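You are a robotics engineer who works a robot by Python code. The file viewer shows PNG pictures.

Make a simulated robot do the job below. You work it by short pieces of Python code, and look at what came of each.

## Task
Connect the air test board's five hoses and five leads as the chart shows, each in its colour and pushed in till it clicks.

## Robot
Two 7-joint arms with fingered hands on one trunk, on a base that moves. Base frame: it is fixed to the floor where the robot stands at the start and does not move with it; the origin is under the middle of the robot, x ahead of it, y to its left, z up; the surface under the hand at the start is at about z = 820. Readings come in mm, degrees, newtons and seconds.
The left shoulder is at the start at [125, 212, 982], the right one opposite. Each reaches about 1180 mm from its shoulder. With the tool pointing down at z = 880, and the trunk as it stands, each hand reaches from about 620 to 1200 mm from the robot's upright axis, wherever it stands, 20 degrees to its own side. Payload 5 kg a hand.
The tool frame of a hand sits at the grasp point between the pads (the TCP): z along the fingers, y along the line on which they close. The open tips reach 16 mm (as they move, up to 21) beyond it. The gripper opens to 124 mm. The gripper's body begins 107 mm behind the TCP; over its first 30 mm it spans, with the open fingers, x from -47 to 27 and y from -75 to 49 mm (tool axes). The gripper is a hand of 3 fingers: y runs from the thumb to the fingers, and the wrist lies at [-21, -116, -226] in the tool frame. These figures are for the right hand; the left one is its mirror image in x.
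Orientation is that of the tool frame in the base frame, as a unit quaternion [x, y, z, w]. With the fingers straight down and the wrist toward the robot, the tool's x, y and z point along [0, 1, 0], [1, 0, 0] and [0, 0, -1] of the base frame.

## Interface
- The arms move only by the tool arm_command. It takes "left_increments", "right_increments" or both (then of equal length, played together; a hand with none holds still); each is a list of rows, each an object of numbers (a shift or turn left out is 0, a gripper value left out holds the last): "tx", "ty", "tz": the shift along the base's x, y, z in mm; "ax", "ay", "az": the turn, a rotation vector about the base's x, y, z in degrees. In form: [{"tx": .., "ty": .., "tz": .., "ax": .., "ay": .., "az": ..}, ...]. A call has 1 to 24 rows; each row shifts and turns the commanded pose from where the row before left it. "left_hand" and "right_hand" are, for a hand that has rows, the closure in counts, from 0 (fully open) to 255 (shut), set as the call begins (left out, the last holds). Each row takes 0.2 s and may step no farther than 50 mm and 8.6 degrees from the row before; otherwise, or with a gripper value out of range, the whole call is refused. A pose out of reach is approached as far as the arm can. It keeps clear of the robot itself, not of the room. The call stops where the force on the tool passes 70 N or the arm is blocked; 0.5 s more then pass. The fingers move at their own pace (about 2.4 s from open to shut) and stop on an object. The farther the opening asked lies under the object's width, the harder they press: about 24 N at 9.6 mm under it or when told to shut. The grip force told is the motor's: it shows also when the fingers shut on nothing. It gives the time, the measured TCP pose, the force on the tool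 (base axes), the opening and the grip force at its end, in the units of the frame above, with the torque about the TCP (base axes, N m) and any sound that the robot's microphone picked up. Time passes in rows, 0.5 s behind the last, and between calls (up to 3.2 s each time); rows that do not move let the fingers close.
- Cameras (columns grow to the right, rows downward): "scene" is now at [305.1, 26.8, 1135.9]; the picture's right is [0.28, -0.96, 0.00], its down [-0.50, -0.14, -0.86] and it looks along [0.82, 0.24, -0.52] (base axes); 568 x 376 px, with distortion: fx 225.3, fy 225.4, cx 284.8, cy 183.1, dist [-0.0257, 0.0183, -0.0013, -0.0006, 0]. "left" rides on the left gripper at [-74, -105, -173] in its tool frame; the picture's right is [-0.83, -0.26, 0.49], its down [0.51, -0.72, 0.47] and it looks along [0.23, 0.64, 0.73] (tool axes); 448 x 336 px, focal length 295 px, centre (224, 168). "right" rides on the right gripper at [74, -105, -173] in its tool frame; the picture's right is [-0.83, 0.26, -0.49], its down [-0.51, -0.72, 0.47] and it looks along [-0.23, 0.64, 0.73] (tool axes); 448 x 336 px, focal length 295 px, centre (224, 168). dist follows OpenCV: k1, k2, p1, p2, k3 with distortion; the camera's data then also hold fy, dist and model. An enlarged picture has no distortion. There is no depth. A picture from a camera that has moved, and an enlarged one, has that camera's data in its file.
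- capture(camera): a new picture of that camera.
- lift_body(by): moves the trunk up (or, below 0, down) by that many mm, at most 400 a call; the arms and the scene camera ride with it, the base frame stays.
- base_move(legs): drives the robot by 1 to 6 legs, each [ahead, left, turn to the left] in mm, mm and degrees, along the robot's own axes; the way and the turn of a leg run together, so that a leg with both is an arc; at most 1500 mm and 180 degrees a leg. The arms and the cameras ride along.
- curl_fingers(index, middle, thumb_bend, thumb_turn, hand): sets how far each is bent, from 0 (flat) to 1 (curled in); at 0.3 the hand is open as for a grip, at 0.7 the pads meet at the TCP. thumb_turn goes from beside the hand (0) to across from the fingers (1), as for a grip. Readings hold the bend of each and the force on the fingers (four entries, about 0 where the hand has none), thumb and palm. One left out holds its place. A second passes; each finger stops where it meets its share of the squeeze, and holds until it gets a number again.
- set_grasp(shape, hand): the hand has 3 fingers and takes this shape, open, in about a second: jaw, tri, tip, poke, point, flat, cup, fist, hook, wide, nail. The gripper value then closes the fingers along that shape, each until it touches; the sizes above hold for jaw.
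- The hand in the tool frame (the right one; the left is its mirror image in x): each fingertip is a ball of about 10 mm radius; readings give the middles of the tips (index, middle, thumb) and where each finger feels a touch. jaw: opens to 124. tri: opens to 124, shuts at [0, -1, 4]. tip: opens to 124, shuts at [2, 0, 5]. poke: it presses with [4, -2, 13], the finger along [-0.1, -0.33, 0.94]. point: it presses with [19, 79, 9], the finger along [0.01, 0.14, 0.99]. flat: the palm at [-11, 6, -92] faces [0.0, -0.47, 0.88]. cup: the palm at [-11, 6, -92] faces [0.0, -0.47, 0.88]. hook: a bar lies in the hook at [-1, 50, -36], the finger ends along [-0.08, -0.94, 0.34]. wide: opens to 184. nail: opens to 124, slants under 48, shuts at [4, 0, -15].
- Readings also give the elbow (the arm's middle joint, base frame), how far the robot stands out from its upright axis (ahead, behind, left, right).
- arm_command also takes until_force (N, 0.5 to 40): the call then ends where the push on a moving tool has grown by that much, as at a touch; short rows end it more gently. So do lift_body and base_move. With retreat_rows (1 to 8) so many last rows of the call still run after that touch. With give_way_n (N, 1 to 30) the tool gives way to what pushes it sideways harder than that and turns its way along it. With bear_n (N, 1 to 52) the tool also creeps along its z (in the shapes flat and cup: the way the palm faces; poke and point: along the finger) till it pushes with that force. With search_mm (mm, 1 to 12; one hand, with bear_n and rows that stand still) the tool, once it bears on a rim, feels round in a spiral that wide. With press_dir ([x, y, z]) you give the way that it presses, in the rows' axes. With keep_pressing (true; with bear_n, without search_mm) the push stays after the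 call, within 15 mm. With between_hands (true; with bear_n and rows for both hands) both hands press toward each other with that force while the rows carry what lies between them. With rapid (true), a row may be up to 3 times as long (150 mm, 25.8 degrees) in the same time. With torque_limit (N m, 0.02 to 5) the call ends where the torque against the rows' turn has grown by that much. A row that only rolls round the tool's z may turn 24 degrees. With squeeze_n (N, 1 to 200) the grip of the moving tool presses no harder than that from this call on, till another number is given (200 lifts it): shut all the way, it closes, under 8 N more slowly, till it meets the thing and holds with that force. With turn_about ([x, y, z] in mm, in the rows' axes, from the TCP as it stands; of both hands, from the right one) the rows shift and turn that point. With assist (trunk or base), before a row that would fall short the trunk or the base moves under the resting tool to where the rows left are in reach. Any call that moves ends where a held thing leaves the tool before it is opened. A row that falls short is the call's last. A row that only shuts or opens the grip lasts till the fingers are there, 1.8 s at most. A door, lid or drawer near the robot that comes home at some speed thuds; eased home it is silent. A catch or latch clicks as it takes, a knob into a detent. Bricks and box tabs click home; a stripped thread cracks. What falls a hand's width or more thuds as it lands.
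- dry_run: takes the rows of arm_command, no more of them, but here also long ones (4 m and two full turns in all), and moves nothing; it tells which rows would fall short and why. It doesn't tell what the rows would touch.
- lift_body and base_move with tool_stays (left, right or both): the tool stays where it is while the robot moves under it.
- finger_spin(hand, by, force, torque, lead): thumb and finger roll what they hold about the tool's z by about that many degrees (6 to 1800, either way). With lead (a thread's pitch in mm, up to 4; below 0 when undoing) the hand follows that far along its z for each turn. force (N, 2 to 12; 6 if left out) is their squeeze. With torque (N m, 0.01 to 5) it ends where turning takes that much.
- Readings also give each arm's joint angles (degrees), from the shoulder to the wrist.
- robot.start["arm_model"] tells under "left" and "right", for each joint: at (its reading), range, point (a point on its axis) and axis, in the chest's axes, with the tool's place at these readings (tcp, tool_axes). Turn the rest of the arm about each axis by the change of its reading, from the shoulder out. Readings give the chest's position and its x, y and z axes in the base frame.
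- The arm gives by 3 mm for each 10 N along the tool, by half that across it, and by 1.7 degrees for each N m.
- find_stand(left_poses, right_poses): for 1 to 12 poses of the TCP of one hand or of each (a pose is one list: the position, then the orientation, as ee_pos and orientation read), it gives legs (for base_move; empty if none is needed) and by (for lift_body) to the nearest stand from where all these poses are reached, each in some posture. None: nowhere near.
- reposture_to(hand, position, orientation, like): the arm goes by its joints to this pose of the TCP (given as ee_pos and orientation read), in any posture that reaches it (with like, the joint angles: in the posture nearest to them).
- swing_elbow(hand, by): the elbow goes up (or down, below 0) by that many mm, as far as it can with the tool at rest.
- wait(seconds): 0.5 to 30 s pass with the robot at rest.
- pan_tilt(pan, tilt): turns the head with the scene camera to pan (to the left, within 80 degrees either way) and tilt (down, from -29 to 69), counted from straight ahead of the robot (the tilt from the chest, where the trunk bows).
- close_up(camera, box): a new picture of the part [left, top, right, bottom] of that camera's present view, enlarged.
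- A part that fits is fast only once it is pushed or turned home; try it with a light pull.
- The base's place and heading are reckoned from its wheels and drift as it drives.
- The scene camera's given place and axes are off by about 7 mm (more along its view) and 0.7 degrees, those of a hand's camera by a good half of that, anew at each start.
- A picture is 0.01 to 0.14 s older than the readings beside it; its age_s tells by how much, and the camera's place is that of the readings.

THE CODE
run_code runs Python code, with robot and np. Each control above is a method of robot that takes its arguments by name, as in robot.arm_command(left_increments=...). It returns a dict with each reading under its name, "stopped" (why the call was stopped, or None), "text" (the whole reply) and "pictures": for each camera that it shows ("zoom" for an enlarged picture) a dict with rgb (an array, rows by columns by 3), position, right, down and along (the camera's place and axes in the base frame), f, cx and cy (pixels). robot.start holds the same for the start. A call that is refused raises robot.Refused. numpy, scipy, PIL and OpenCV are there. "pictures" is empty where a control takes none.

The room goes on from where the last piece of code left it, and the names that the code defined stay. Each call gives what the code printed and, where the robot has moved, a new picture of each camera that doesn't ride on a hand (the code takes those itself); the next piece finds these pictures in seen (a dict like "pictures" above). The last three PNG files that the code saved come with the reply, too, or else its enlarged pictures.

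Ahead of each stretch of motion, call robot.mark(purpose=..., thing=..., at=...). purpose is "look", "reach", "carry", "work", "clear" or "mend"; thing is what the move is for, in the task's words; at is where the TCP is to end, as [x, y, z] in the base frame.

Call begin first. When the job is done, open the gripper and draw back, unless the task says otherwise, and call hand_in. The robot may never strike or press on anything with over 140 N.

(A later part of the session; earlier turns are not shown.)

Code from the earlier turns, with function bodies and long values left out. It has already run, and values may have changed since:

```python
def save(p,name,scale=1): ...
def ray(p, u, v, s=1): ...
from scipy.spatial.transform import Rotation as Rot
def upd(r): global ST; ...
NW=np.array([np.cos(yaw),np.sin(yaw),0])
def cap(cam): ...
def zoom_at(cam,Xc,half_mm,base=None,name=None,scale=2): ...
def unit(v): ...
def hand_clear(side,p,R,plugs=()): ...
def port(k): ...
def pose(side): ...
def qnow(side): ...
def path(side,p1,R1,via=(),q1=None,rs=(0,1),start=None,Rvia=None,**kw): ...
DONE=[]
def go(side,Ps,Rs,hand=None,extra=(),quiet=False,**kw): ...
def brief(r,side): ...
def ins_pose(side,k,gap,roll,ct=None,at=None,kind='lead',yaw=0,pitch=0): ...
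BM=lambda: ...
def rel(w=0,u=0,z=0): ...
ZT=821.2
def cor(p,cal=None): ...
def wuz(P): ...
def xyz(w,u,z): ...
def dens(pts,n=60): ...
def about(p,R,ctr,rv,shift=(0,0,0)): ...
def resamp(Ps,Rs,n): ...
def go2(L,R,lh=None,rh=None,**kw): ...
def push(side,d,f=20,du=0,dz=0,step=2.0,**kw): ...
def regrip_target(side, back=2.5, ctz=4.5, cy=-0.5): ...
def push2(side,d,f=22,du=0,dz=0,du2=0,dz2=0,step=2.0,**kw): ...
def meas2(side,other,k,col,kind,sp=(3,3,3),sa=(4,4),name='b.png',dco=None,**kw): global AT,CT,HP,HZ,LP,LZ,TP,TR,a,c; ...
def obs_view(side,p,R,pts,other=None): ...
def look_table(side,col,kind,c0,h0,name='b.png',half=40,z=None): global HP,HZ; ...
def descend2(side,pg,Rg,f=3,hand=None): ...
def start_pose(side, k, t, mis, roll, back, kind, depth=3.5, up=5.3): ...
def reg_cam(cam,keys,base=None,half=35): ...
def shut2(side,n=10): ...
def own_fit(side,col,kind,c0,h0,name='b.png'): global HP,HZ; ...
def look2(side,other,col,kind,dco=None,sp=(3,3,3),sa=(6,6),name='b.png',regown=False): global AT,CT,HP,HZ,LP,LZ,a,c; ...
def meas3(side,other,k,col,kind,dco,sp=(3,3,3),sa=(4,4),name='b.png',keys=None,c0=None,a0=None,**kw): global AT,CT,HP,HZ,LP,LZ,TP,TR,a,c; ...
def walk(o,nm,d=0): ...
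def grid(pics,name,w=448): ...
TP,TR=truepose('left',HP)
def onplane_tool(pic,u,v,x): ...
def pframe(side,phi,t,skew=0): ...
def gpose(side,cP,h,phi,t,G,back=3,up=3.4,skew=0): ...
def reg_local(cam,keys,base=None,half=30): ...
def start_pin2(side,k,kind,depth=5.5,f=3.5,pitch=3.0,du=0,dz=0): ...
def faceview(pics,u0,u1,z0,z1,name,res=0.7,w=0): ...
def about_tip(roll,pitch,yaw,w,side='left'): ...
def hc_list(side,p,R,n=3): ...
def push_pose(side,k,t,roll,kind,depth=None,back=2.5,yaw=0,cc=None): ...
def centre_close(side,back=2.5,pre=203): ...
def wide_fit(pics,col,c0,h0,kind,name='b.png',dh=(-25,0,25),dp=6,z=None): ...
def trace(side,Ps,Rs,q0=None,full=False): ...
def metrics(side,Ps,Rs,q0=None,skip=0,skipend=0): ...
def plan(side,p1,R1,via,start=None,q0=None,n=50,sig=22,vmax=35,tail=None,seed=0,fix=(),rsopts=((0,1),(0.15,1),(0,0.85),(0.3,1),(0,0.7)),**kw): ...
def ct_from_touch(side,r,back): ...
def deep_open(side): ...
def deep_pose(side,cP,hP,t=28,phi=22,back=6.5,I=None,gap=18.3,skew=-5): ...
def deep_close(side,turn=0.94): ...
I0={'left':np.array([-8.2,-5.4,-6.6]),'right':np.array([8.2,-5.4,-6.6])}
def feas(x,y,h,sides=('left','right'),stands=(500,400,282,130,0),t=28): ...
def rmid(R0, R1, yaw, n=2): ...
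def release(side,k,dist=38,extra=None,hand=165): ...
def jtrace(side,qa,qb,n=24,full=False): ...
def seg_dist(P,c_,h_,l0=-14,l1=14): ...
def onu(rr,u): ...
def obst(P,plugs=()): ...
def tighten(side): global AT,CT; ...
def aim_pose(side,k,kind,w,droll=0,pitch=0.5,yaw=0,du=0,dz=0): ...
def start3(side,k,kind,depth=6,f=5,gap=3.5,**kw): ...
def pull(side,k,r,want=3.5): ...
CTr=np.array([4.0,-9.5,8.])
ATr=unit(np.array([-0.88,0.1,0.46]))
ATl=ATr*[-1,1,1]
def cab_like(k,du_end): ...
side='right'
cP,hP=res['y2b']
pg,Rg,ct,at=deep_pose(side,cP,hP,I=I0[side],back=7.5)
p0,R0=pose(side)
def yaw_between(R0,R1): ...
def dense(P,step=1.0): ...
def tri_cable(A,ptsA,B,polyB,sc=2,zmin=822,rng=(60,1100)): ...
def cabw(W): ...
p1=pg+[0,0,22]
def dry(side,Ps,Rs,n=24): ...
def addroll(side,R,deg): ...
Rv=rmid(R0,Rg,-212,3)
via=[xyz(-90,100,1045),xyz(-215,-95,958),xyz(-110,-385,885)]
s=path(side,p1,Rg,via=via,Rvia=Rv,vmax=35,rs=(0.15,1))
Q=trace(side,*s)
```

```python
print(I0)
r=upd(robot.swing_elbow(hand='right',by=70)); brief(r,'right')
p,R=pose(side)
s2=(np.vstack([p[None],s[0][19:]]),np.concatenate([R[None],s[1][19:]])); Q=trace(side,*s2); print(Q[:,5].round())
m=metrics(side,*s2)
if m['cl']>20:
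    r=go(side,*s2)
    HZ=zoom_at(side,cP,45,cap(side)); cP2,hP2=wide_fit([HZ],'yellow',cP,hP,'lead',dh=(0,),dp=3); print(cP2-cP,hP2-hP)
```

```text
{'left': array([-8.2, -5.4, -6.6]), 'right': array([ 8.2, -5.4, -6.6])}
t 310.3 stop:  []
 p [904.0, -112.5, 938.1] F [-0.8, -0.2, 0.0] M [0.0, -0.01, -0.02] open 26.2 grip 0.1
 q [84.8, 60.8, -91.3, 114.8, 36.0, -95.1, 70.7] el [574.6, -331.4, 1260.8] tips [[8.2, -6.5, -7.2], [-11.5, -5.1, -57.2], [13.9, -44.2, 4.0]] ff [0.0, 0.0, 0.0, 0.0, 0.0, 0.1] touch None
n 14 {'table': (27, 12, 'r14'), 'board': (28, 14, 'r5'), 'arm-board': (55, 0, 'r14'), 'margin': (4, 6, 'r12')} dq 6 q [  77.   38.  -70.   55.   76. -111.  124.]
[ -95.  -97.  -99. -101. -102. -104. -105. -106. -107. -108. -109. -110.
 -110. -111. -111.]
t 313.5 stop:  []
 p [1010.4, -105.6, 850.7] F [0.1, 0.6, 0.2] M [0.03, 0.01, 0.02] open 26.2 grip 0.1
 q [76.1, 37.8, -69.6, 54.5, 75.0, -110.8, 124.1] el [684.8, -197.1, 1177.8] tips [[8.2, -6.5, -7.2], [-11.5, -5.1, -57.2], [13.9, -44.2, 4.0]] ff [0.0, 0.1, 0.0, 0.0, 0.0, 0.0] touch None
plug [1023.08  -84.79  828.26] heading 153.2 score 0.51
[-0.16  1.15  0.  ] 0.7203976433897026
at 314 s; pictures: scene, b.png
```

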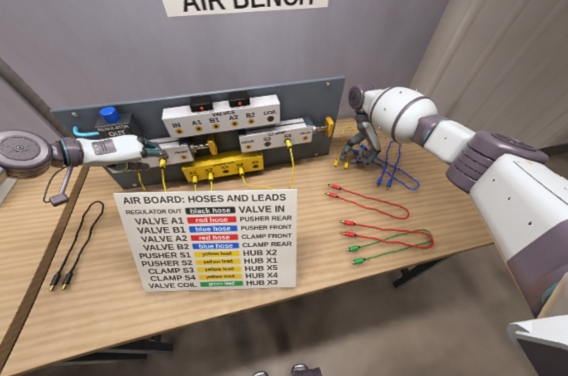

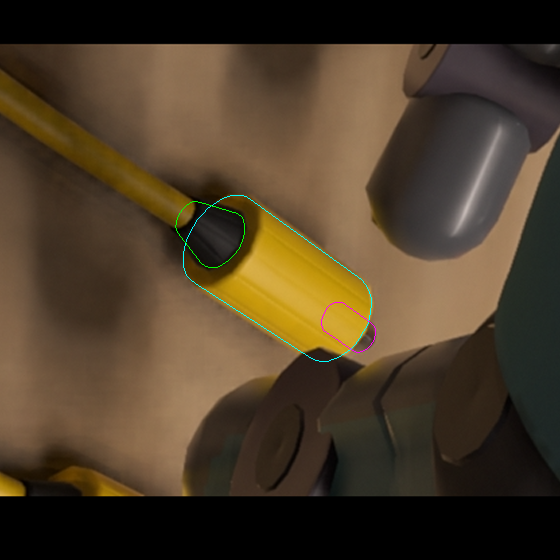

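```python
cP,hP=cP2,hP2
pg,Rg,ct,at=deep_pose(side,cP,hP,back=7.5)
print(ct,at)
r=descend2(side,pg,Rg,f=2)
HZ=zoom_at(side,cP,45,cap(side),'a.png')
```

```text
[  4.42 -21.98   4.89] [-0.88  0.09  0.47]
t 316.1 stop: stopped in row 10 (right hand): the force on the tool changed by as much as was asked; the commanded pose now lies on the row's line, as far along as the tool g []
 p [1008.8, -103.2, 826.8] F [-1.0, -0.8, 2.6] M [0.04, -0.02, 0.0] open 25.8 grip 0.8
 q [75.1, 36.5, -69.9, 52.4, 73.7, -109.1, 122.1] el [686.2, -188.0, 1166.0] tips [[8.2, -6.5, -7.2], [-11.5, -5.1, -57.2], [13.9, -44.2, 4.0]] ff [1.7, 0.0, 0.0, 0.0, 0.0, 0.0] touch [[12.5, -0.8, 1.3], None, None]
 tips z 9.8 10.5 vs plan [-0.8  0.1 -0.2]
at 316 s; pictures: scene, a.png
```

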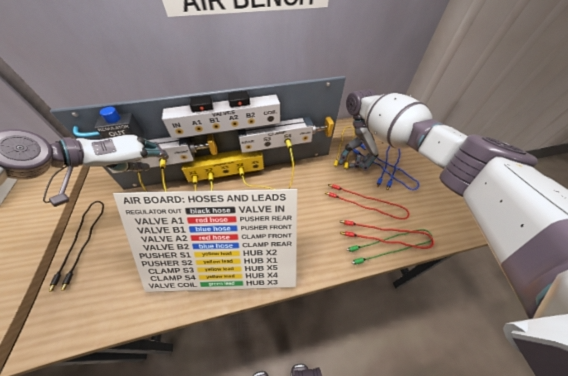

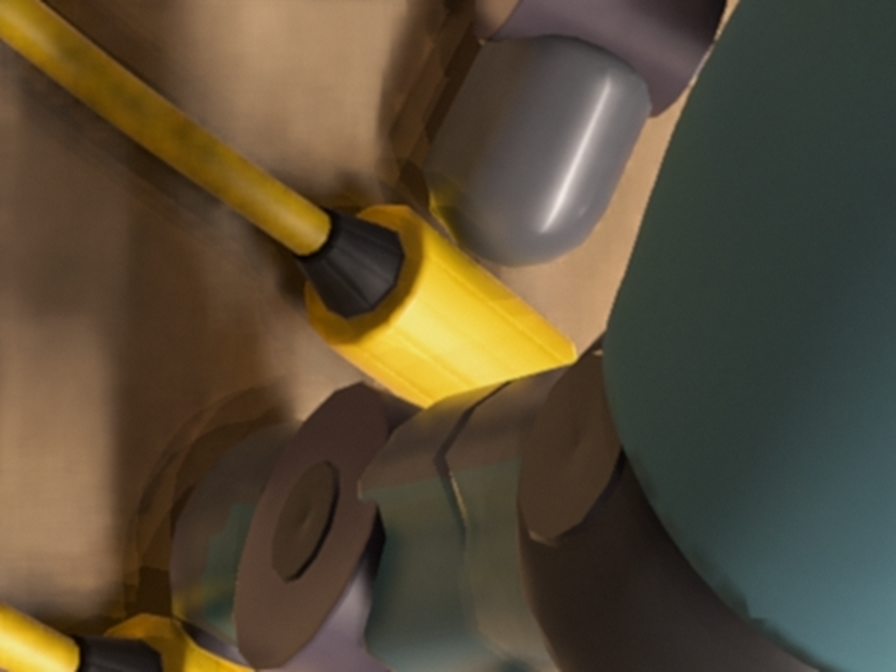

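```python
r=deep_close(side)
def lift_check(side,thing,to):
    robot.mark(purpose='carry',thing=thing,at=list(np.round(to)))
    r=upd(robot.arm_command(**{side+'_increments':[dict(tz=z) for z in (4,6,10,12)]})); brief(r,side); return r
if r[side+'_grip_force']>8:
    r=lift_check(side,'yellow lead to HUB X5',ins_pose(side,'X5',9,14,CTr,ATr)[0])
    AT=at; CT,AT=ct_from_touch(side,r,7); print(CT,AT)
    p,R=pose(side); HZ=zoom_at(side,p+R@CT,45,cap(side),'a.png')
```

```text
t 317.5 stop:  []
 p [1009.4, -102.0, 830.0] F [2.9, 1.8, 7.8] M [0.15, -0.13, 0.01] open 13.5 grip 18.3
 q [75.2, 36.5, -69.7, 52.4, 73.9, -109.1, 121.9] el [686.2, -187.9, 1163.7] tips [[7.3, -1.8, -6.4], [-11.5, -5.1, -57.2], [8.3, -28.1, 5.4]] ff [16.0, 0.0, 0.0, 0.0, 20.1, 0.1] touch [[8.3, -7.4, 1.0], None, [8.2, -20.8, 3.4]]
[0.75, 0.93, 0.7, 0.98] [11.2   9.99]
t 318.7 stop:  []
 p [1009.3, -101.7, 859.9] F [0.6, 0.2, -0.2] M [-0.02, 0.02, 0.01] open 12.9 grip 16.0
 q [77.2, 38.4, -70.7, 55.9, 76.1, -111.2, 123.9] el [683.4, -201.6, 1179.3] tips [[7.7, 0.0, -4.7], [-11.5, -5.1, -57.2], [9.1, -26.8, 6.1]] ff [15.7, 0.1, 0.0, 0.0, 16.0, 0.0] touch [[9.9, -5.5, 1.9], None, [9.3, -19.3, 6.0]]
[  3.42 -11.45   7.1 ] [-0.88  0.14  0.45]
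at 319 s; pictures: scene, a.png
```

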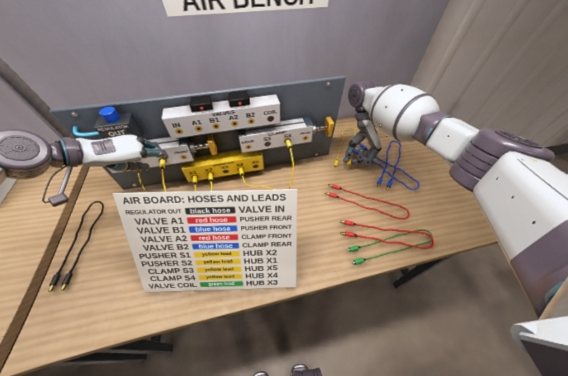

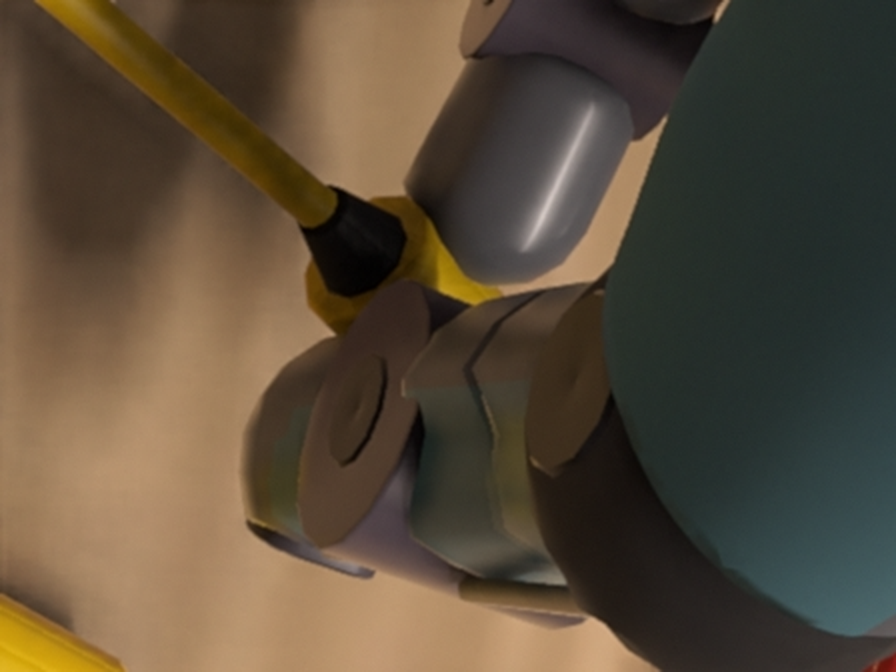

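```python
k='X5'; p0,R0=pose(side); p1,R1=ins_pose(side,k,11,13)
print(yaw_between(R0,R1),wuz(p1))
Rv=rmid(R0,R1,213,3)
via=[xyz(-130,-330,900),xyz(-215,-60,990),xyz(-130,190,1030),xyz(-60,200,930)]
s=plan(side,p1,R1,via,Rvia=Rv,n=70,vmax=30,sig=16,rsopts=((0,0.85),(0,0.75),(0,0.65),(0,0.95)))
Q=trace(side,*s); print(np.c_[np.array([wuz(x) for x in s[0]])[-len(Q):].round(),Q.round()])
```

```text
[   7.75   48.55 -143.82] [-32.63 196.58 893.44]
rs (0, 0.85) via [array([-169., -343.,  945.]), array([-177.,  -36., 1025.]), array([-162.,  110., 1039.]), array([-84., 138., 934.])]
n 34 {'table': (37, 12, 'r0'), 'board': (19, 13, 'r34'), 'chart': (34, 14, 'r26'), 'plugs': (30, 12, 'r34'), 'cable': (33, 11, 'r30'), 'arm-board': (53, 0, 'r0'), 'margin': (0, 6, 'r5')} dq 10 q [  99.   39. -119.  100.   24.   -1.   27.]
n 34 {'table': (37, 12, 'r0'), 'board': (19, 13, 'r34'), 'chart': (34, 14, 'r26'), 'plugs': (30, 12, 'r34'), 'cable': (33, 11, 'r30'), 'arm-board': (53, 0, 'r0'), 'margin': (0, 6, 'r5')} dq 10 q [  99.   39. -119.  100.   24.   -1.   27.]
[[ -47. -189.  860.   77.   38.  -71.   56.   76. -111.  124.]
 [ -54. -197.  865.   77.   40.  -71.   57.   76. -112.  123.]
 [ -70. -215.  876.   78.   42.  -72.   61.   75. -112.  120.]
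 [ -88. -233.  890.   78.   46.  -73.   66.   73. -113.  117.]
 [-108. -247.  906.   79.   49.  -74.   72.   71. -114.  113.]
 [-127. -254.  924.   80.   52.  -76.   78.   69. -115.  109.]
 [-142. -250.  939.   82.   54.  -79.   84.   68. -115.  106.]
 [-153. -239.  954.   85.   55.  -83.   90.   66. -115.  104.]
 [-161. -220.  966.   87.   56.  -86.   96.   64. -115.  101.]
 [-167. -196.  977.   89.   55.  -88.  101.   62. -115.  100.]
 [-170. -168.  987.   91.   54.  -91.  105.   60. -115.   98.]
 [-172. -140.  995.   93.   53.  -92.  109.   58. -115.   96.]
 [-172. -112. 1002.   94.   51.  -93.  113.   56. -115.   94.]
 [-172.  -84. 1008.   95.   49.  -94.  117.   53. -114.   92.]
 [-172.  -58. 1014.   96.   48.  -96.  120.   50. -113.   89.]
 [-172.  -34. 1019.   96.   47.  -97.  123.   47. -112.   86.]
 [-171.  -13. 1022.   97.   46.  -98.  125.   43. -110.   83.]
 [-169.    6. 1025.   98.   45.  -99.  128.   40. -107.   80.]
 [-168.   23. 1026.   98.   45. -101.  130.   36. -103.   76.]
 [-165.   39. 1027.   99.   46. -102.  132.   33.  -99.   73.]
 [-162.   52. 1026.   99.   47. -103.  133.   29.  -93.   69.]
 [-159.   65. 1023.   99.   48. -104.  134.   26.  -87.   65.]
 [-155.   76. 1020.   99.   50. -106.  135.   23.  -80.   61.]
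 [-150.   86. 1015.   99.   51. -107.  134.   21.  -71.   57.]
 [-144.   94. 1009.   99.   53. -108.  133.   19.  -62.   53.]
 [-137.  102. 1002.   99.   55. -109.  132.   18.  -52.   48.]
 [-130.  110.  993.  100.   56. -110.  129.   18.  -42.   43.]
 [-121.  117.  983.  101.   56. -112.  126.   20.  -32.   38.]
 [-112.  125.  972.  103.   55. -116.  122.   22.  -21.   33.]
 [-103.  132.  961.  106.   52. -121.  117.   24.  -10.   29.]
 [ -90.  142.  948.  108.   49. -125.  112.   25.   -1.   27.]
 [ -73.  156.  929.  105.   46. -123.  108.   24.   -1.   27.]
 [ -55.  173.  913.  102.   43. -121.  105.   24.   -1.   27.]
 [ -40.  189.  899.  100.   40. -120.  101.   24.   -1.   27.]
 [ -33.  197.  893.   99.   39. -119.  100.   24.   -1.   27.]]
at 319 s; pictures: none, as the robot has not moved
```

```python
for via,rs in (([xyz(-130,-345,875),xyz(-200,-110,905),xyz(-185,70,1030),xyz(-84,150,960)],(0,0.8)),([xyz(-140,-345,875),xyz(-180,-130,900),xyz(-175,70,1050),xyz(-80,160,960)],(0,0.85))):
    s=path(side,p1,R1,via=via,Rvia=Rv,vmax=30,rs=rs); Q=trace(side,*s); print(Q[:,5].round())
print(np.array([wuz(x) for x in s[0]]).round().T)
```

```text
n 35 {'table': (37, 12, 'r0'), 'board': (17, 14, 'r8'), 'chart': (-12, 14, 'r17'), 'plugs': (30, 12, 'r35'), 'cable': (39, 11, 'r31'), 'arm-board': (53, 0, 'r0'), 'margin': (3, 6, 'r0')} dq 11 q [  99.   39. -119.  100.   40.   -1.   11.]
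[-111. -111. -111. -111. -110. -110. -109. -109. -108. -108. -108. -107.
 -107. -106. -105. -103. -101.  -98.  -94.  -90.  -84.  -78.  -70.  -62.
  -54.  -45.  -35.  -26.  -16.   -4.   -1.   -2.   -2.   -1.   -1.   -1.]
n 34 {'table': (37, 12, 'r0'), 'board': (19, 13, 'r34'), 'chart': (-12, 14, 'r18'), 'plugs': (30, 12, 'r34'), 'cable': (44, 11, 'r30'), 'arm-board': (53, 0, 'r0'), 'margin': (3, 6, 'r0')} dq 11 q [  99.   39. -119.  100.   40.   -1.   12.]
[-111. -111. -111. -111. -110. -110. -109. -109. -109. -108. -108. -108.
 -107. -107. -106. -104. -102.  -99.  -96.  -91.  -86.  -80.  -73.  -65.
  -57.  -48.  -39.  -29.  -19.   -8.   -2.   -2.   -2.   -1.   -1.]
[[ -47.  -53.  -67.  -85. -103. -118. -131. -141. -150. -156. -161. -165.
  -168. -171. -173. -174. -174. -174. -173. -171. -169. -165. -160. -155.
  -148. -140. -131. -121. -111. -100.  -86.  -69.  -53.  -39.  -33.]
 [-189. -199. -220. -243. -260. -268. -267. -259. -245. -227. -206. -182.
  -158. -135. -113.  -91.  -70.  -51.  -32.  -13.    4.   21.   37.   53.
    68.   83.   97.  110.  124.  136.  151.  166.  180.  192.  197.]
 [ 860.  861.  863.  867.  871.  875.  879.  884.  889.  895.  901.  908.
   916.  925.  934.  944.  953.  963.  973.  981.  989.  995.  999. 1002.
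  1002. 1001.  997.  991.  983.  973.  959.  940.  921.  902.  893.]]
at 319 s; pictures: none, as the robot has not moved
```

```python
via=[xyz(-150,-350,885),xyz(-150,-110,930),xyz(-160,70,1060),xyz(-84,150,960)]
s=plan(side,p1,R1,via,Rvia=Rv,n=80,vmax=30,sig=14,seed=2,rsopts=((0,0.8),(0,0.7),(0,0.6),(0,0.9)))
Q=trace(side,*s); print(Q[:,5].round()); print(np.array([wuz(x) for x in s[0]]).round().T)
```

```text
rs (0, 0.8) via [array([-163., -381.,  883.]), array([-143., -117.,  965.]), array([-177.,   78., 1110.]), array([-126.,  151.,  936.])]
n 36 {'table': (37, 12, 'r0'), 'board': (19, 13, 'r36'), 'chart': (41, 14, 'r18'), 'plugs': (30, 12, 'r36'), 'cable': (46, 10, 'r33'), 'arm-board': (53, 0, 'r0'), 'margin': (3, 6, 'r0')} dq 12 q [  99.   39. -119.  100.   56.   -1.   -5.]
n 36 {'table': (37, 12, 'r0'), 'board': (19, 13, 'r36'), 'chart': (41, 14, 'r18'), 'plugs': (30, 12, 'r36'), 'cable': (46, 10, 'r33'), 'arm-board': (53, 0, 'r0'), 'margin': (3, 6, 'r0')} dq 12 q [  99.   39. -119.  100.   56.   -1.   -5.]
[-111. -111. -111. -111. -111. -110. -110. -110. -109. -109. -109. -109.
 -109. -108. -107. -106. -104. -101.  -97.  -93.  -88.  -82.  -76.  -68.
  -60.  -51.  -42.  -33.  -24.  -13.   -5.   -6.   -6.   -5.   -4.   -2.
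   -1.]
[[ -47.  -53.  -67.  -84. -102. -118. -131. -140. -146. -150. -153. -154.
  -154. -154. -154. -155. -156. -157. -158. -159. -160. -160. -161. -161.
  -160. -158. -156. -153. -148. -142. -133. -119. -103.  -84.  -63.  -42.
   -33.]
 [-189. -199. -221. -245. -267. -282. -287. -284. -273. -257. -236. -211.
  -186. -160. -134. -111.  -88.  -67.  -48.  -29.  -11.    6.   21.   36.
    50.   64.   77.   89.  101.  112.  126.  141.  155.  168.  181.  192.
   197.]
 [ 860.  861.  864.  869.  875.  883.  892.  901.  911.  921.  932.  943.
   954.  965.  977.  988.  999. 1010. 1020. 1029. 1036. 1042. 1045. 1047.
  1046. 1042. 1036. 1027. 1016. 1003.  985.  964.  944.  926.  910.  898.
   893.]]
at 319 s; pictures: none, as the robot has not moved
```

```python
robot.mark(purpose='carry',thing='yellow lead to HUB X5',at=list(p1.round()))
r=go(side,s[0][:23],s[1][:23])
S=cap('scene'); zoom_at('scene',xyz(-80,-60,880),260,S,'a.png'); save(cap('left'),'b.png',2)
```

```text
t 323.6 stop:  []
 p [875.3, 96.4, 1042.4] F [-0.1, 0.9, 0.4] M [0.0, -0.03, 0.01] open 12.6 grip 15.7
 q [93.0, 59.4, -95.3, 137.2, 24.7, -75.9, 50.5] el [592.5, -325.3, 1290.3] tips [[6.8, -0.1, -3.9], [-11.5, -5.1, -57.2], [10.2, -26.1, 6.6]] ff [16.2, 0.0, 0.0, 0.0, 15.6, 0.1] touch [[9.1, -3.6, 1.1], None, [8.7, -17.4, 4.5]]
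at 324 s; pictures: scene, a.png, b.png
```

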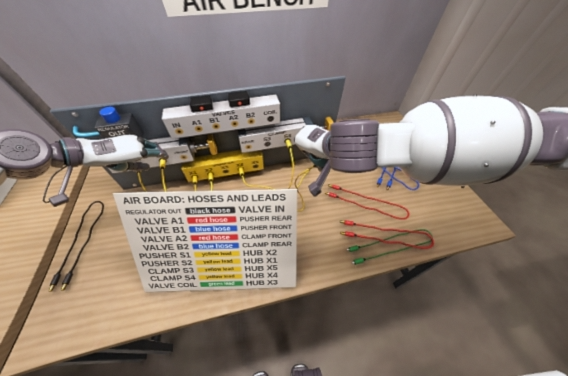

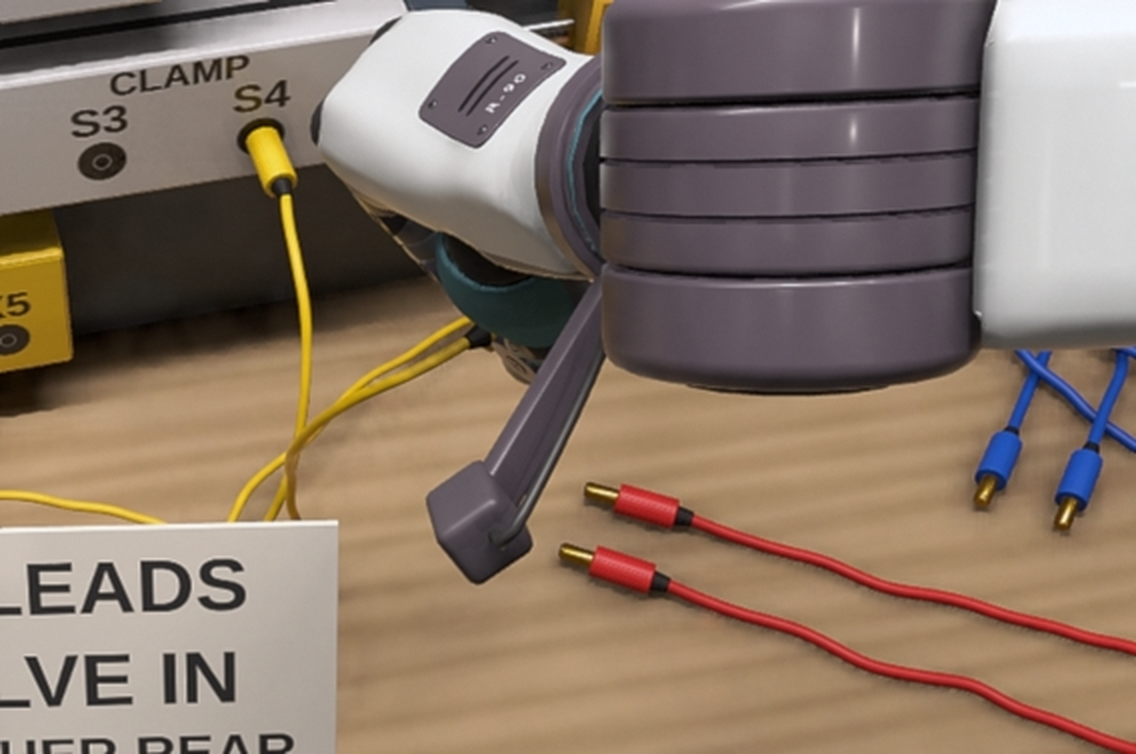

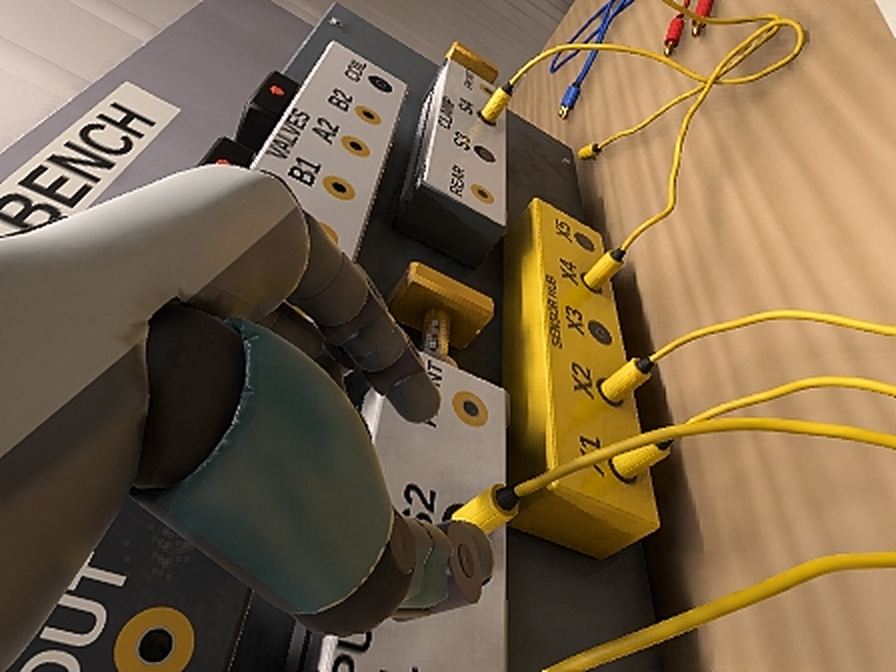

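```python
L=cap('left'); dcL=reg_local('left',['S3','CR','X5','X3','COIL','B2'],L); L['dc']=dcL
def onzp(pic,u,v,z=ZT+7,sc=2):
    o,d=ray(cor(pic),u/sc,v/sc); return o+d*(z-o[2])/d[2]
for uv in [(586,152),(600,147),(640,127),(680,102),(720,75),(750,45),(775,25)]: print(wuz(onzp(L,*uv,z=ZT+5)).round())
c0=onzp(L,588,151); B=zoom_at('left',c0,50,L,'a.png'); B['dc']=dcL
cc,hh=wide_fit([B],'yellow',c0,-55,'lead',dh=(-25,0,25)); print(wuz(cc))
save(cap('right'),'c.png',2)
```

```text
reg left ['CR', 'S3', 'CR', 'S3', 'X5', 'X3', 'B2', 'COIL', 'B2', 'COIL'] [ 0.49  0.12 -1.29 -0.02  0.04 -0.03] rms 0.17
[ 27. -78. 826.]
[  6. -54. 826.]
[-49.  -4. 826.]
[-96.  29. 826.]
[-136.   54.  826.]
[-166.   59.  826.]
[-188.   68.  826.]
plug [1053.9    27.35  828.21] heading -43.2 score 0.54
[  8.89 -64.24 828.2 ]
at 325 s; pictures: a.png, b.png, c.png
```

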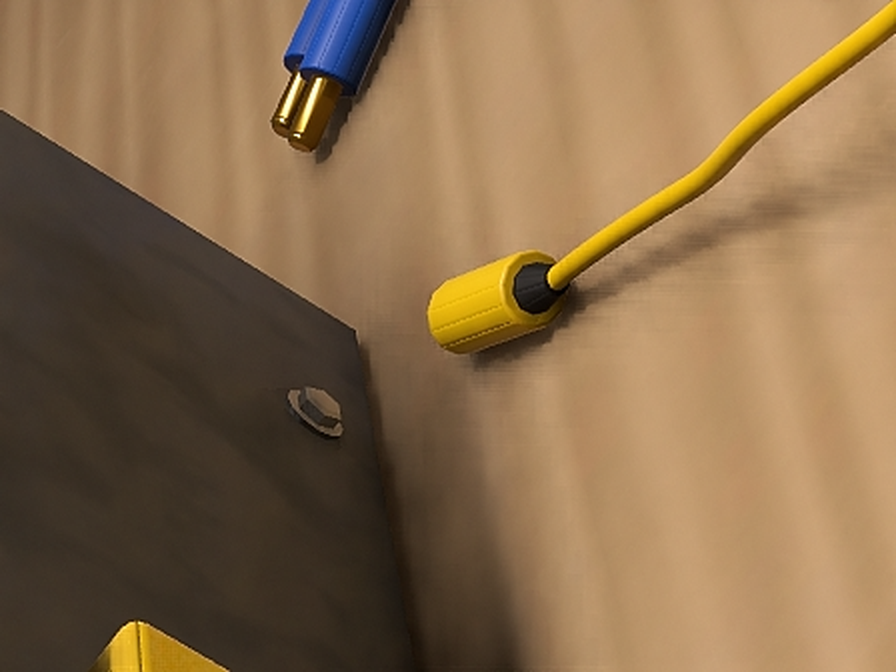

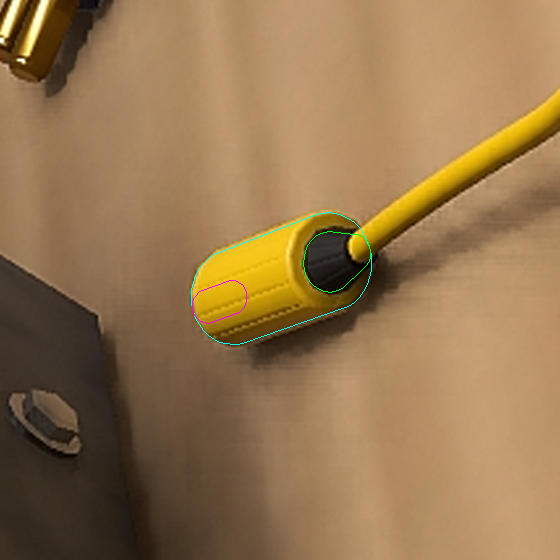

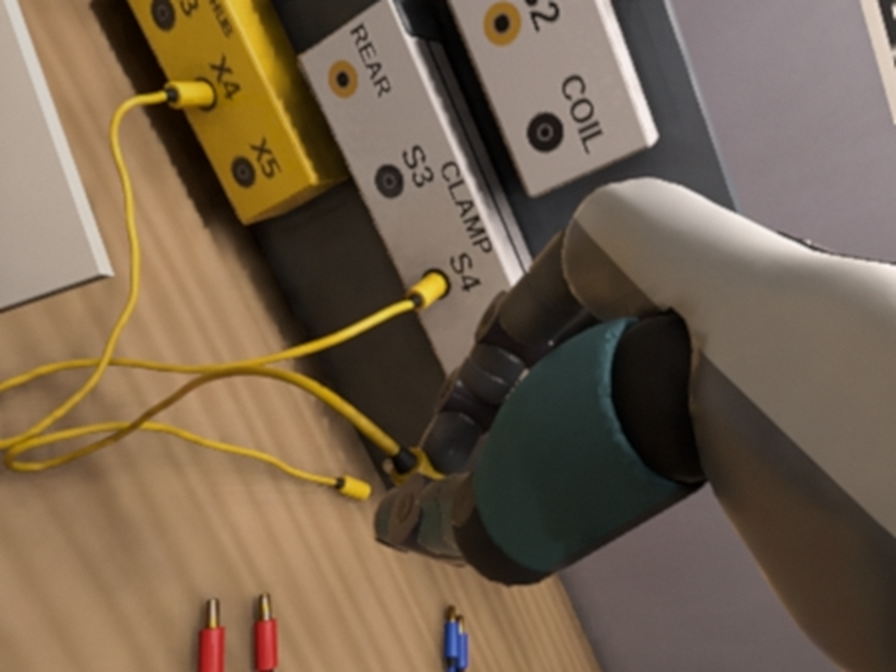

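```python
p,R=pose(side)
s2=(np.vstack([p[None],s[0][23:]]),np.concatenate([R[None],s[1][23:]])); Q=trace(side,*s2); print(Q[:,5].round())
r=go(side,*s2)
L=cap('left'); save(L,'a.png',2); save(cap('right'),'b.png',2)
```

```text
n 14 {'board': (19, 13, 'r14'), 'chart': (54, 4, 'r6'), 'plugs': (30, 12, 'r14'), 'cable': (46, 10, 'r11'), 'margin': (6, 4, 'r0')} dq 11 q [  99.   39. -119.  100.   54.   -1.   -3.]
[-76. -68. -60. -51. -42. -33. -23. -13.  -5.  -6.  -6.  -5.  -4.  -2.
  -1.]
t 328.7 stop:  []
 p [990.2, 284.1, 895.0] F [-0.5, 0.5, 0.1] M [-0.03, 0.02, 0.02] open 12.6 grip 15.5
 q [99.6, 38.9, -119.5, 99.7, 55.7, -0.6, -3.4] el [716.3, -208.7, 1299.3] tips [[6.8, -0.1, -3.9], [-11.5, -5.1, -57.2], [10.1, -24.8, 6.1]] ff [16.1, 0.0, 0.0, 0.1, 15.5, 0.0] touch [[8.7, -4.2, 2.2], None, [10.8, -18.0, 4.5]]
at 329 s; pictures: scene, a.png, b.png
```

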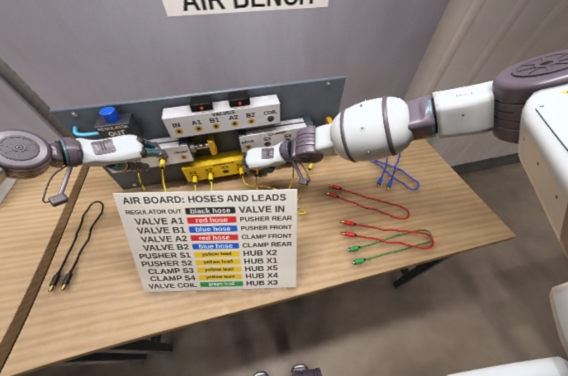

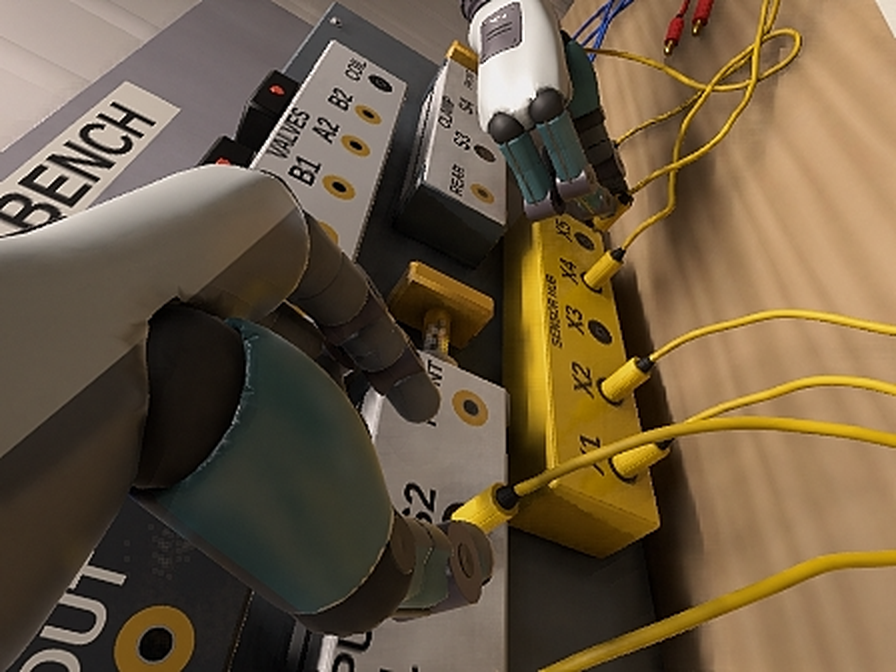

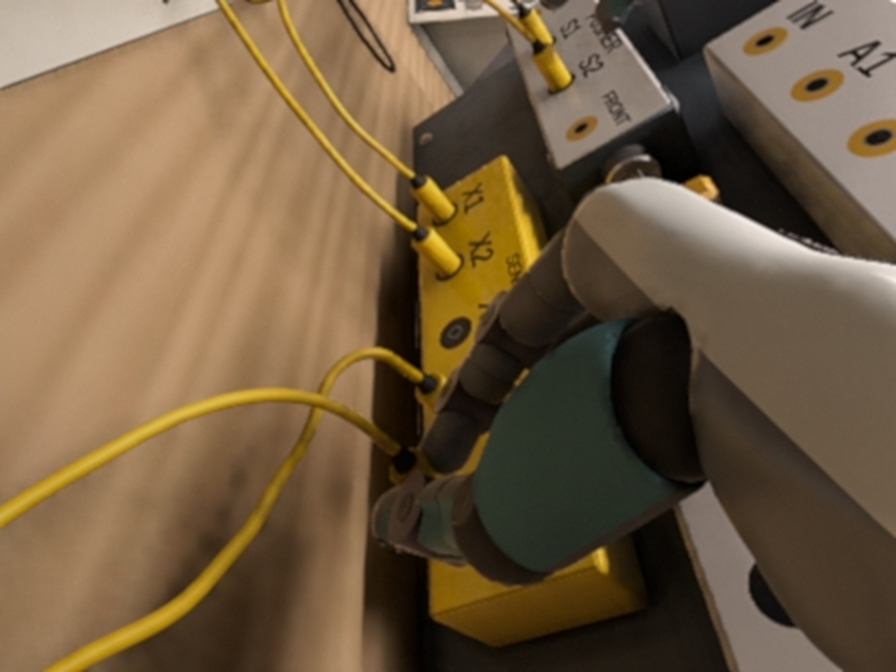

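```python
print(wuz(pose(side)[0]),wuz(p1))
robot.mark(purpose='work',thing='yellow lead into HUB X5',at=list((p1+NW*20).round()))
r=tighten(side)
CT,AT=ct_from_touch(side,r,7); print(CT,AT)
dcL=reg_local('left',['S3','CR','X5','X3','COIL','B2'])
meas3(side,'left',k,'yellow','lead',dcL,sp=(2,2,2),sa=(5,5))
for dr in (-3,0,3):
    pp=aim_pose(side,k,'lead',11,droll=dr,pitch=1.5); print(dr,hc_list(side,*pp),hand_clear(side,*pp,DONE))
```

```text
[-31.24 197.22 895.  ] [-32.63 196.58 893.44]
t 329.5 stop:  []
 p [990.0, 283.8, 895.1] F [0.7, 0.6, 0.6] M [0.01, 0.02, 0.03] open 11.8 grip 18.7
 q [99.4, 39.1, -119.2, 99.8, 55.6, -0.8, -3.5] el [714.2, -210.5, 1298.0] tips [[8.9, 2.8, -2.9], [-11.5, -5.1, -57.2], [7.7, -21.8, 4.5]] ff [18.5, 0.1, 0.0, 0.1, 19.1, 0.0] touch [[10.6, -0.7, 2.3], None, [8.3, -15.6, 6.0]]
[ 3.28 -6.93  7.22] [-0.88  0.17  0.44]
reg left ['CR', 'S3', 'CR', 'S3', 'X5', 'X3', 'B2', 'COIL', 'B2', 'COIL'] [ 0.47  0.12 -1.24 -0.02  0.05 -0.03] rms 0.26
reg right ['IN', 'A1', 'IN', 'A1', 'A1', 'B1', 'PF', 'S3', 'X3'] [-0.82 -0.88 -0.55  0.1   0.04  0.07] rms 0.29
true-read [-1.46  0.5   0.08]
fit shift [ 0.67  0.41 -1.24 -6.21 -1.42] score 0.41 2nd [ 0.01  0.03  0.02  0.09 -0.02]
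tip-port: w -9.83 u 4.07 z 1.68 axis yaw -4.1 pitch -0.3
CT [ 3.27 -6.78  8.68] AT [-0.9   0.07  0.44]
-3 [(13, 3.1), (17, 6.0), (7, 12.4)] {'table': (78, 11), 'board': (3, 13), 'chart': (131, 14), 'plugs': (24, 1), 'cable': (39, 0)}
0 [(13, 4.0), (17, 6.0), (7, 12.4)] {'table': (76, 11), 'board': (4, 13), 'chart': (136, 14), 'plugs': (17, 1), 'cable': (33, 0)}
3 [(13, 4.9), (17, 6.0), (7, 12.4)] {'table': (74, 11), 'board': (5, 13), 'chart': (142, 14), 'plugs': (10, 1), 'cable': (27, 1)}
at 330 s; pictures: scene, b.png
```

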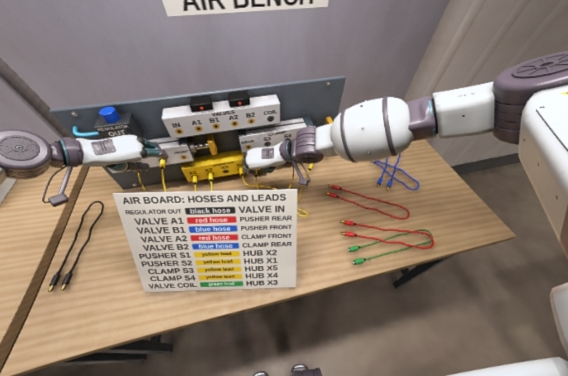

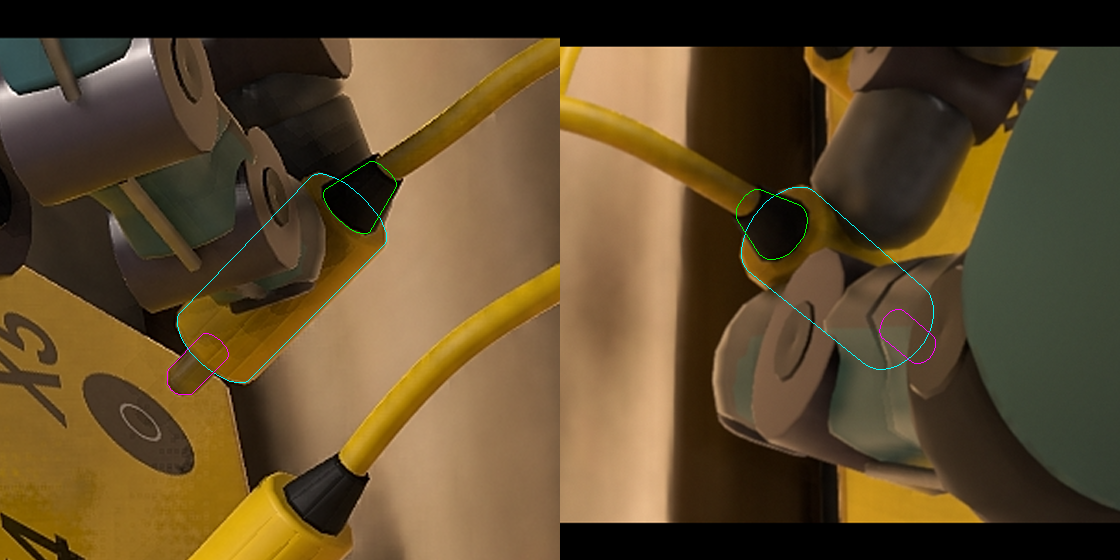

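```python
r=start3(side,k,'lead',droll=-1.5,pitch=1.0,yaw=-1)
LZ=zoom_at('left',port(k)-NW*12,40,name='a.png')
```

```text
t 331.6 stop:  []
 p [1003.6, 281.0, 893.5] F [-4.2, 0.1, 1.3] M [0.02, 0.05, 0.02] open 11.7 grip 18.6
 q [105.6, 34.9, -128.5, 96.8, 55.8, 6.2, -1.1] el [734.5, -178.6, 1337.2] tips [[7.2, 3.3, -3.7], [-11.5, -5.1, -57.2], [9.3, -22.5, 5.4]] ff [18.4, 0.0, 0.0, 0.1, 18.7, 0.1] touch [[9.3, -0.9, 1.8], None, [9.8, -14.2, 5.6]]
 F [-4.17  0.48  1.3 ]
at 332 s; pictures: scene, a.png
```

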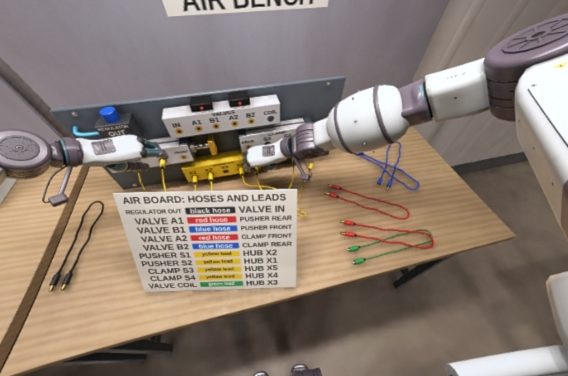

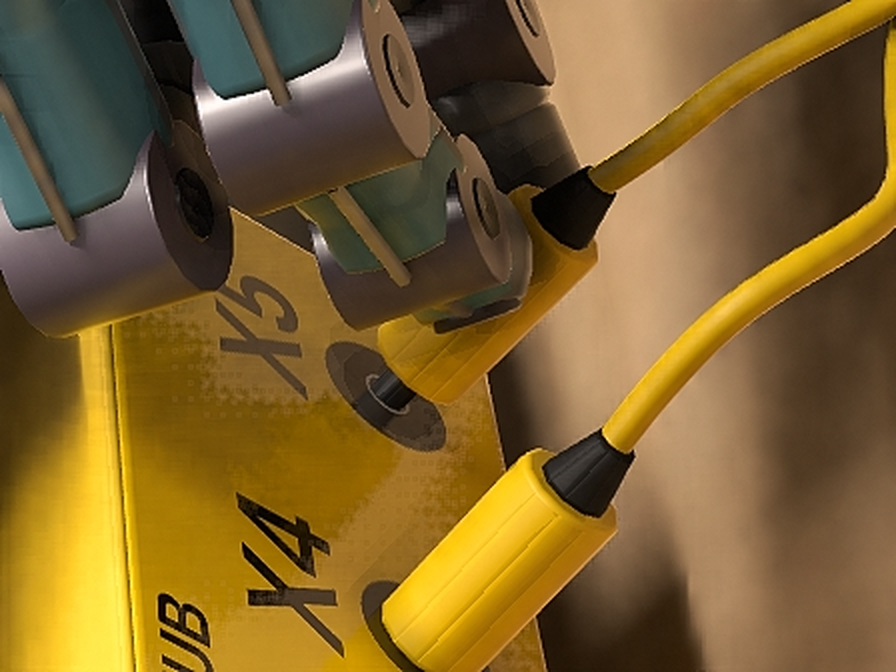

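```python
r=push2(side,12,f=22,du2=-0.5); print(qnow(side))
LZ=zoom_at('left',port(k)-NW*12,40,name='a.png')
```

```text
stop None [] F(wuz) [-13.25  -1.1    2.5 ] M [-0.09, 0.13, 0.01] open 11.7 grip 19.7 p [1012.0, 281.6, 895.4] tips [7.2, 4.2, -2.8] [15.3, -21.5, 5.0] ff [19.9, 0.0, 0.0, 0.0, 19.8, 0.0]
[ 107.2   33.1 -131.    95.    55.8    8.2    1.1]
at 334 s; pictures: scene, a.png
```

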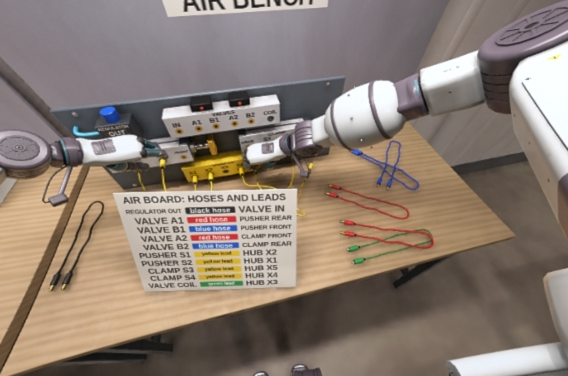

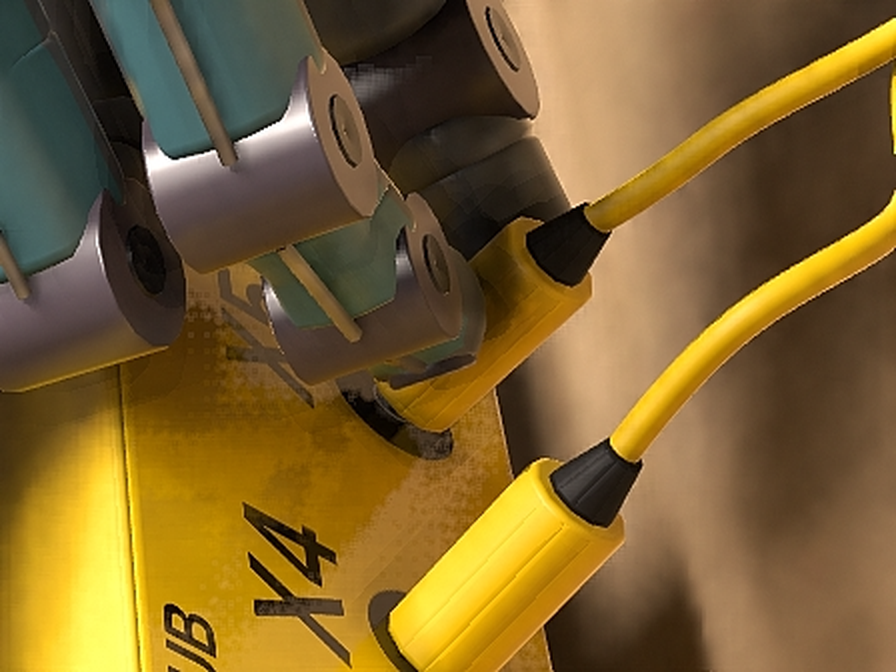

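```python
print(r['text'][:1500])
meas3(side,'left',k,'yellow','lead',dcL,sp=(2,2,2),sa=(6,6),c0=port(k)-NW*17,a0=NW)
print(hc_list(side,TP,TR))
```

```text
clock: 333.5
left_ee_pos: [954.6, 568.1, 1020.5]
left_orientation: [0.949, 0.13, 0.253, 0.134]
left_force: [-0.1, 1.4, 0.0]
left_moment: [0.0, -0.02, 0.02]
left_opening: 43.5
left_grip_force: 0.1
left_shape: tip
left_bend: [0.55, 0.93, 0.56, 1.0]
left_finger forces: [0.0, 0.0, 0.1, 0.0, 0.1, 0.0]
left_fingertips: [[-1.0, 31.5, 5.4], [12.5, -3.9, -57.0], [-0.3, -33.6, 3.3]]
left_joint angles: [72.4, 75.1, -74.1, 110.0, 120.5, -24.6, -79.8]
left_elbow: [460.6, 945.6, 1273.1]
right_ee_pos: [1012.0, 281.6, 895.4]
right_orientation: [0.026, 0.967, 0.132, 0.218]
right_force: [-13.1, -2.3, 2.5]
right_moment: [-0.09, 0.13, 0.01]
right_opening: 11.7
right_grip_force: 19.7
right_shape: fingers
right_bend: [0.73, 0.93, 0.66, 0.95]
right_finger forces: [19.9, 0.0, 0.0, 0.0, 19.8, 0.0]
right_fingertips: [[7.2, 4.2, -2.8], [-11.5, -5.1, -57.2], [15.3, -21.5, 5.0]]
right_touch: [[11.3, 0.8, 5.9], -, [14.7, -13.2, 5.0]]
right_joint angles: [107.2, 33.1, -131.0, 95.0, 55.8, 8.2, 1.1]
right_elbow: [742.9, -169.3, 1347.4]
right joints allow a turn about the tool's z of: [10.0, -250.0]
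trunk travel left (down, up): [-532.0, 31.0]
robot x, y, heading: [296.4, 281.9, 0.0]
stands out: [734.0, 260.0, 748.0, 547.0]
chest position: [304.0, 279.5, 1353.5]
chest axes: [[0.9703, 0.0003, -0.2419], [-0.0003, 1.0, 0.0002], [0.2419, -0.0001, 0.9703]]
head pan, tilt: [-8.0, 52.0]
reg right ['IN', 'A1', 'IN', 'A1', 'A1', 'B1', 'PF', 'PF', 'X3'] [-0.31 -1.78  0.92  0.02  0.03 -0.01] rms 0.43
true-read [-0.86  1.89  0.23]
fit shift [-1.31  3.06 -1.46 -7.51 -0.26] score 0.32 2nd [-0.01 -0.   -0.    0.03 -0.01]
tip-port: w 4.49 u 0.05 z -1.56 axis yaw -7.5 pitch -0.3
CT [12.33 -8.02  8.33] AT [-0.91 -0.05  0.42]
[(13, 2.7), (17, 3.4), (7, 8.2)]
at 334 s; pictures: b.png
```

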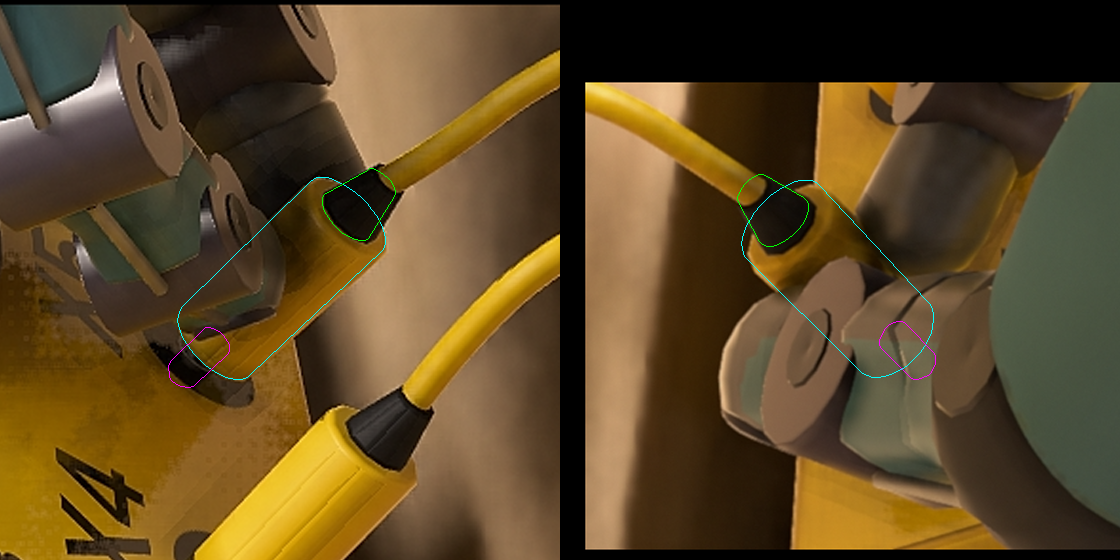

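```python
r=upd(robot.arm_command(right_increments=[rel(0,-1.3,0),rel(0.3,-1.3,0),rel(0.7,0,0),rel(0.8,0,0)],until_force=10))
print([l for l in r['text'].split('\n') if 'heard' in l],np.array(r['right_force'])@BM()); brief(r,side)
LZ=zoom_at('left',port(k)-NW*12,40,name='a.png')
```

```text
[] [-11.3   -0.58   2.6 ]
t 334.8 stop:  []
 p [1015.8, 279.6, 894.5] F [-11.2, -1.6, 2.6] M [-0.01, 0.13, 0.05] open 11.6 grip 20.6
 q [107.6, 32.8, -131.5, 94.7, 55.6, 8.9, 1.5] el [740.9, -167.6, 1348.0] tips [[7.2, 4.2, -2.8], [-11.5, -5.1, -57.2], [15.2, -20.0, 5.2]] ff [21.3, 0.3, 0.0, 0.0, 18.6, 0.0] touch [[10.8, 1.7, 4.9], None, [15.5, -12.0, 4.6]]
at 335 s; pictures: scene, a.png
```

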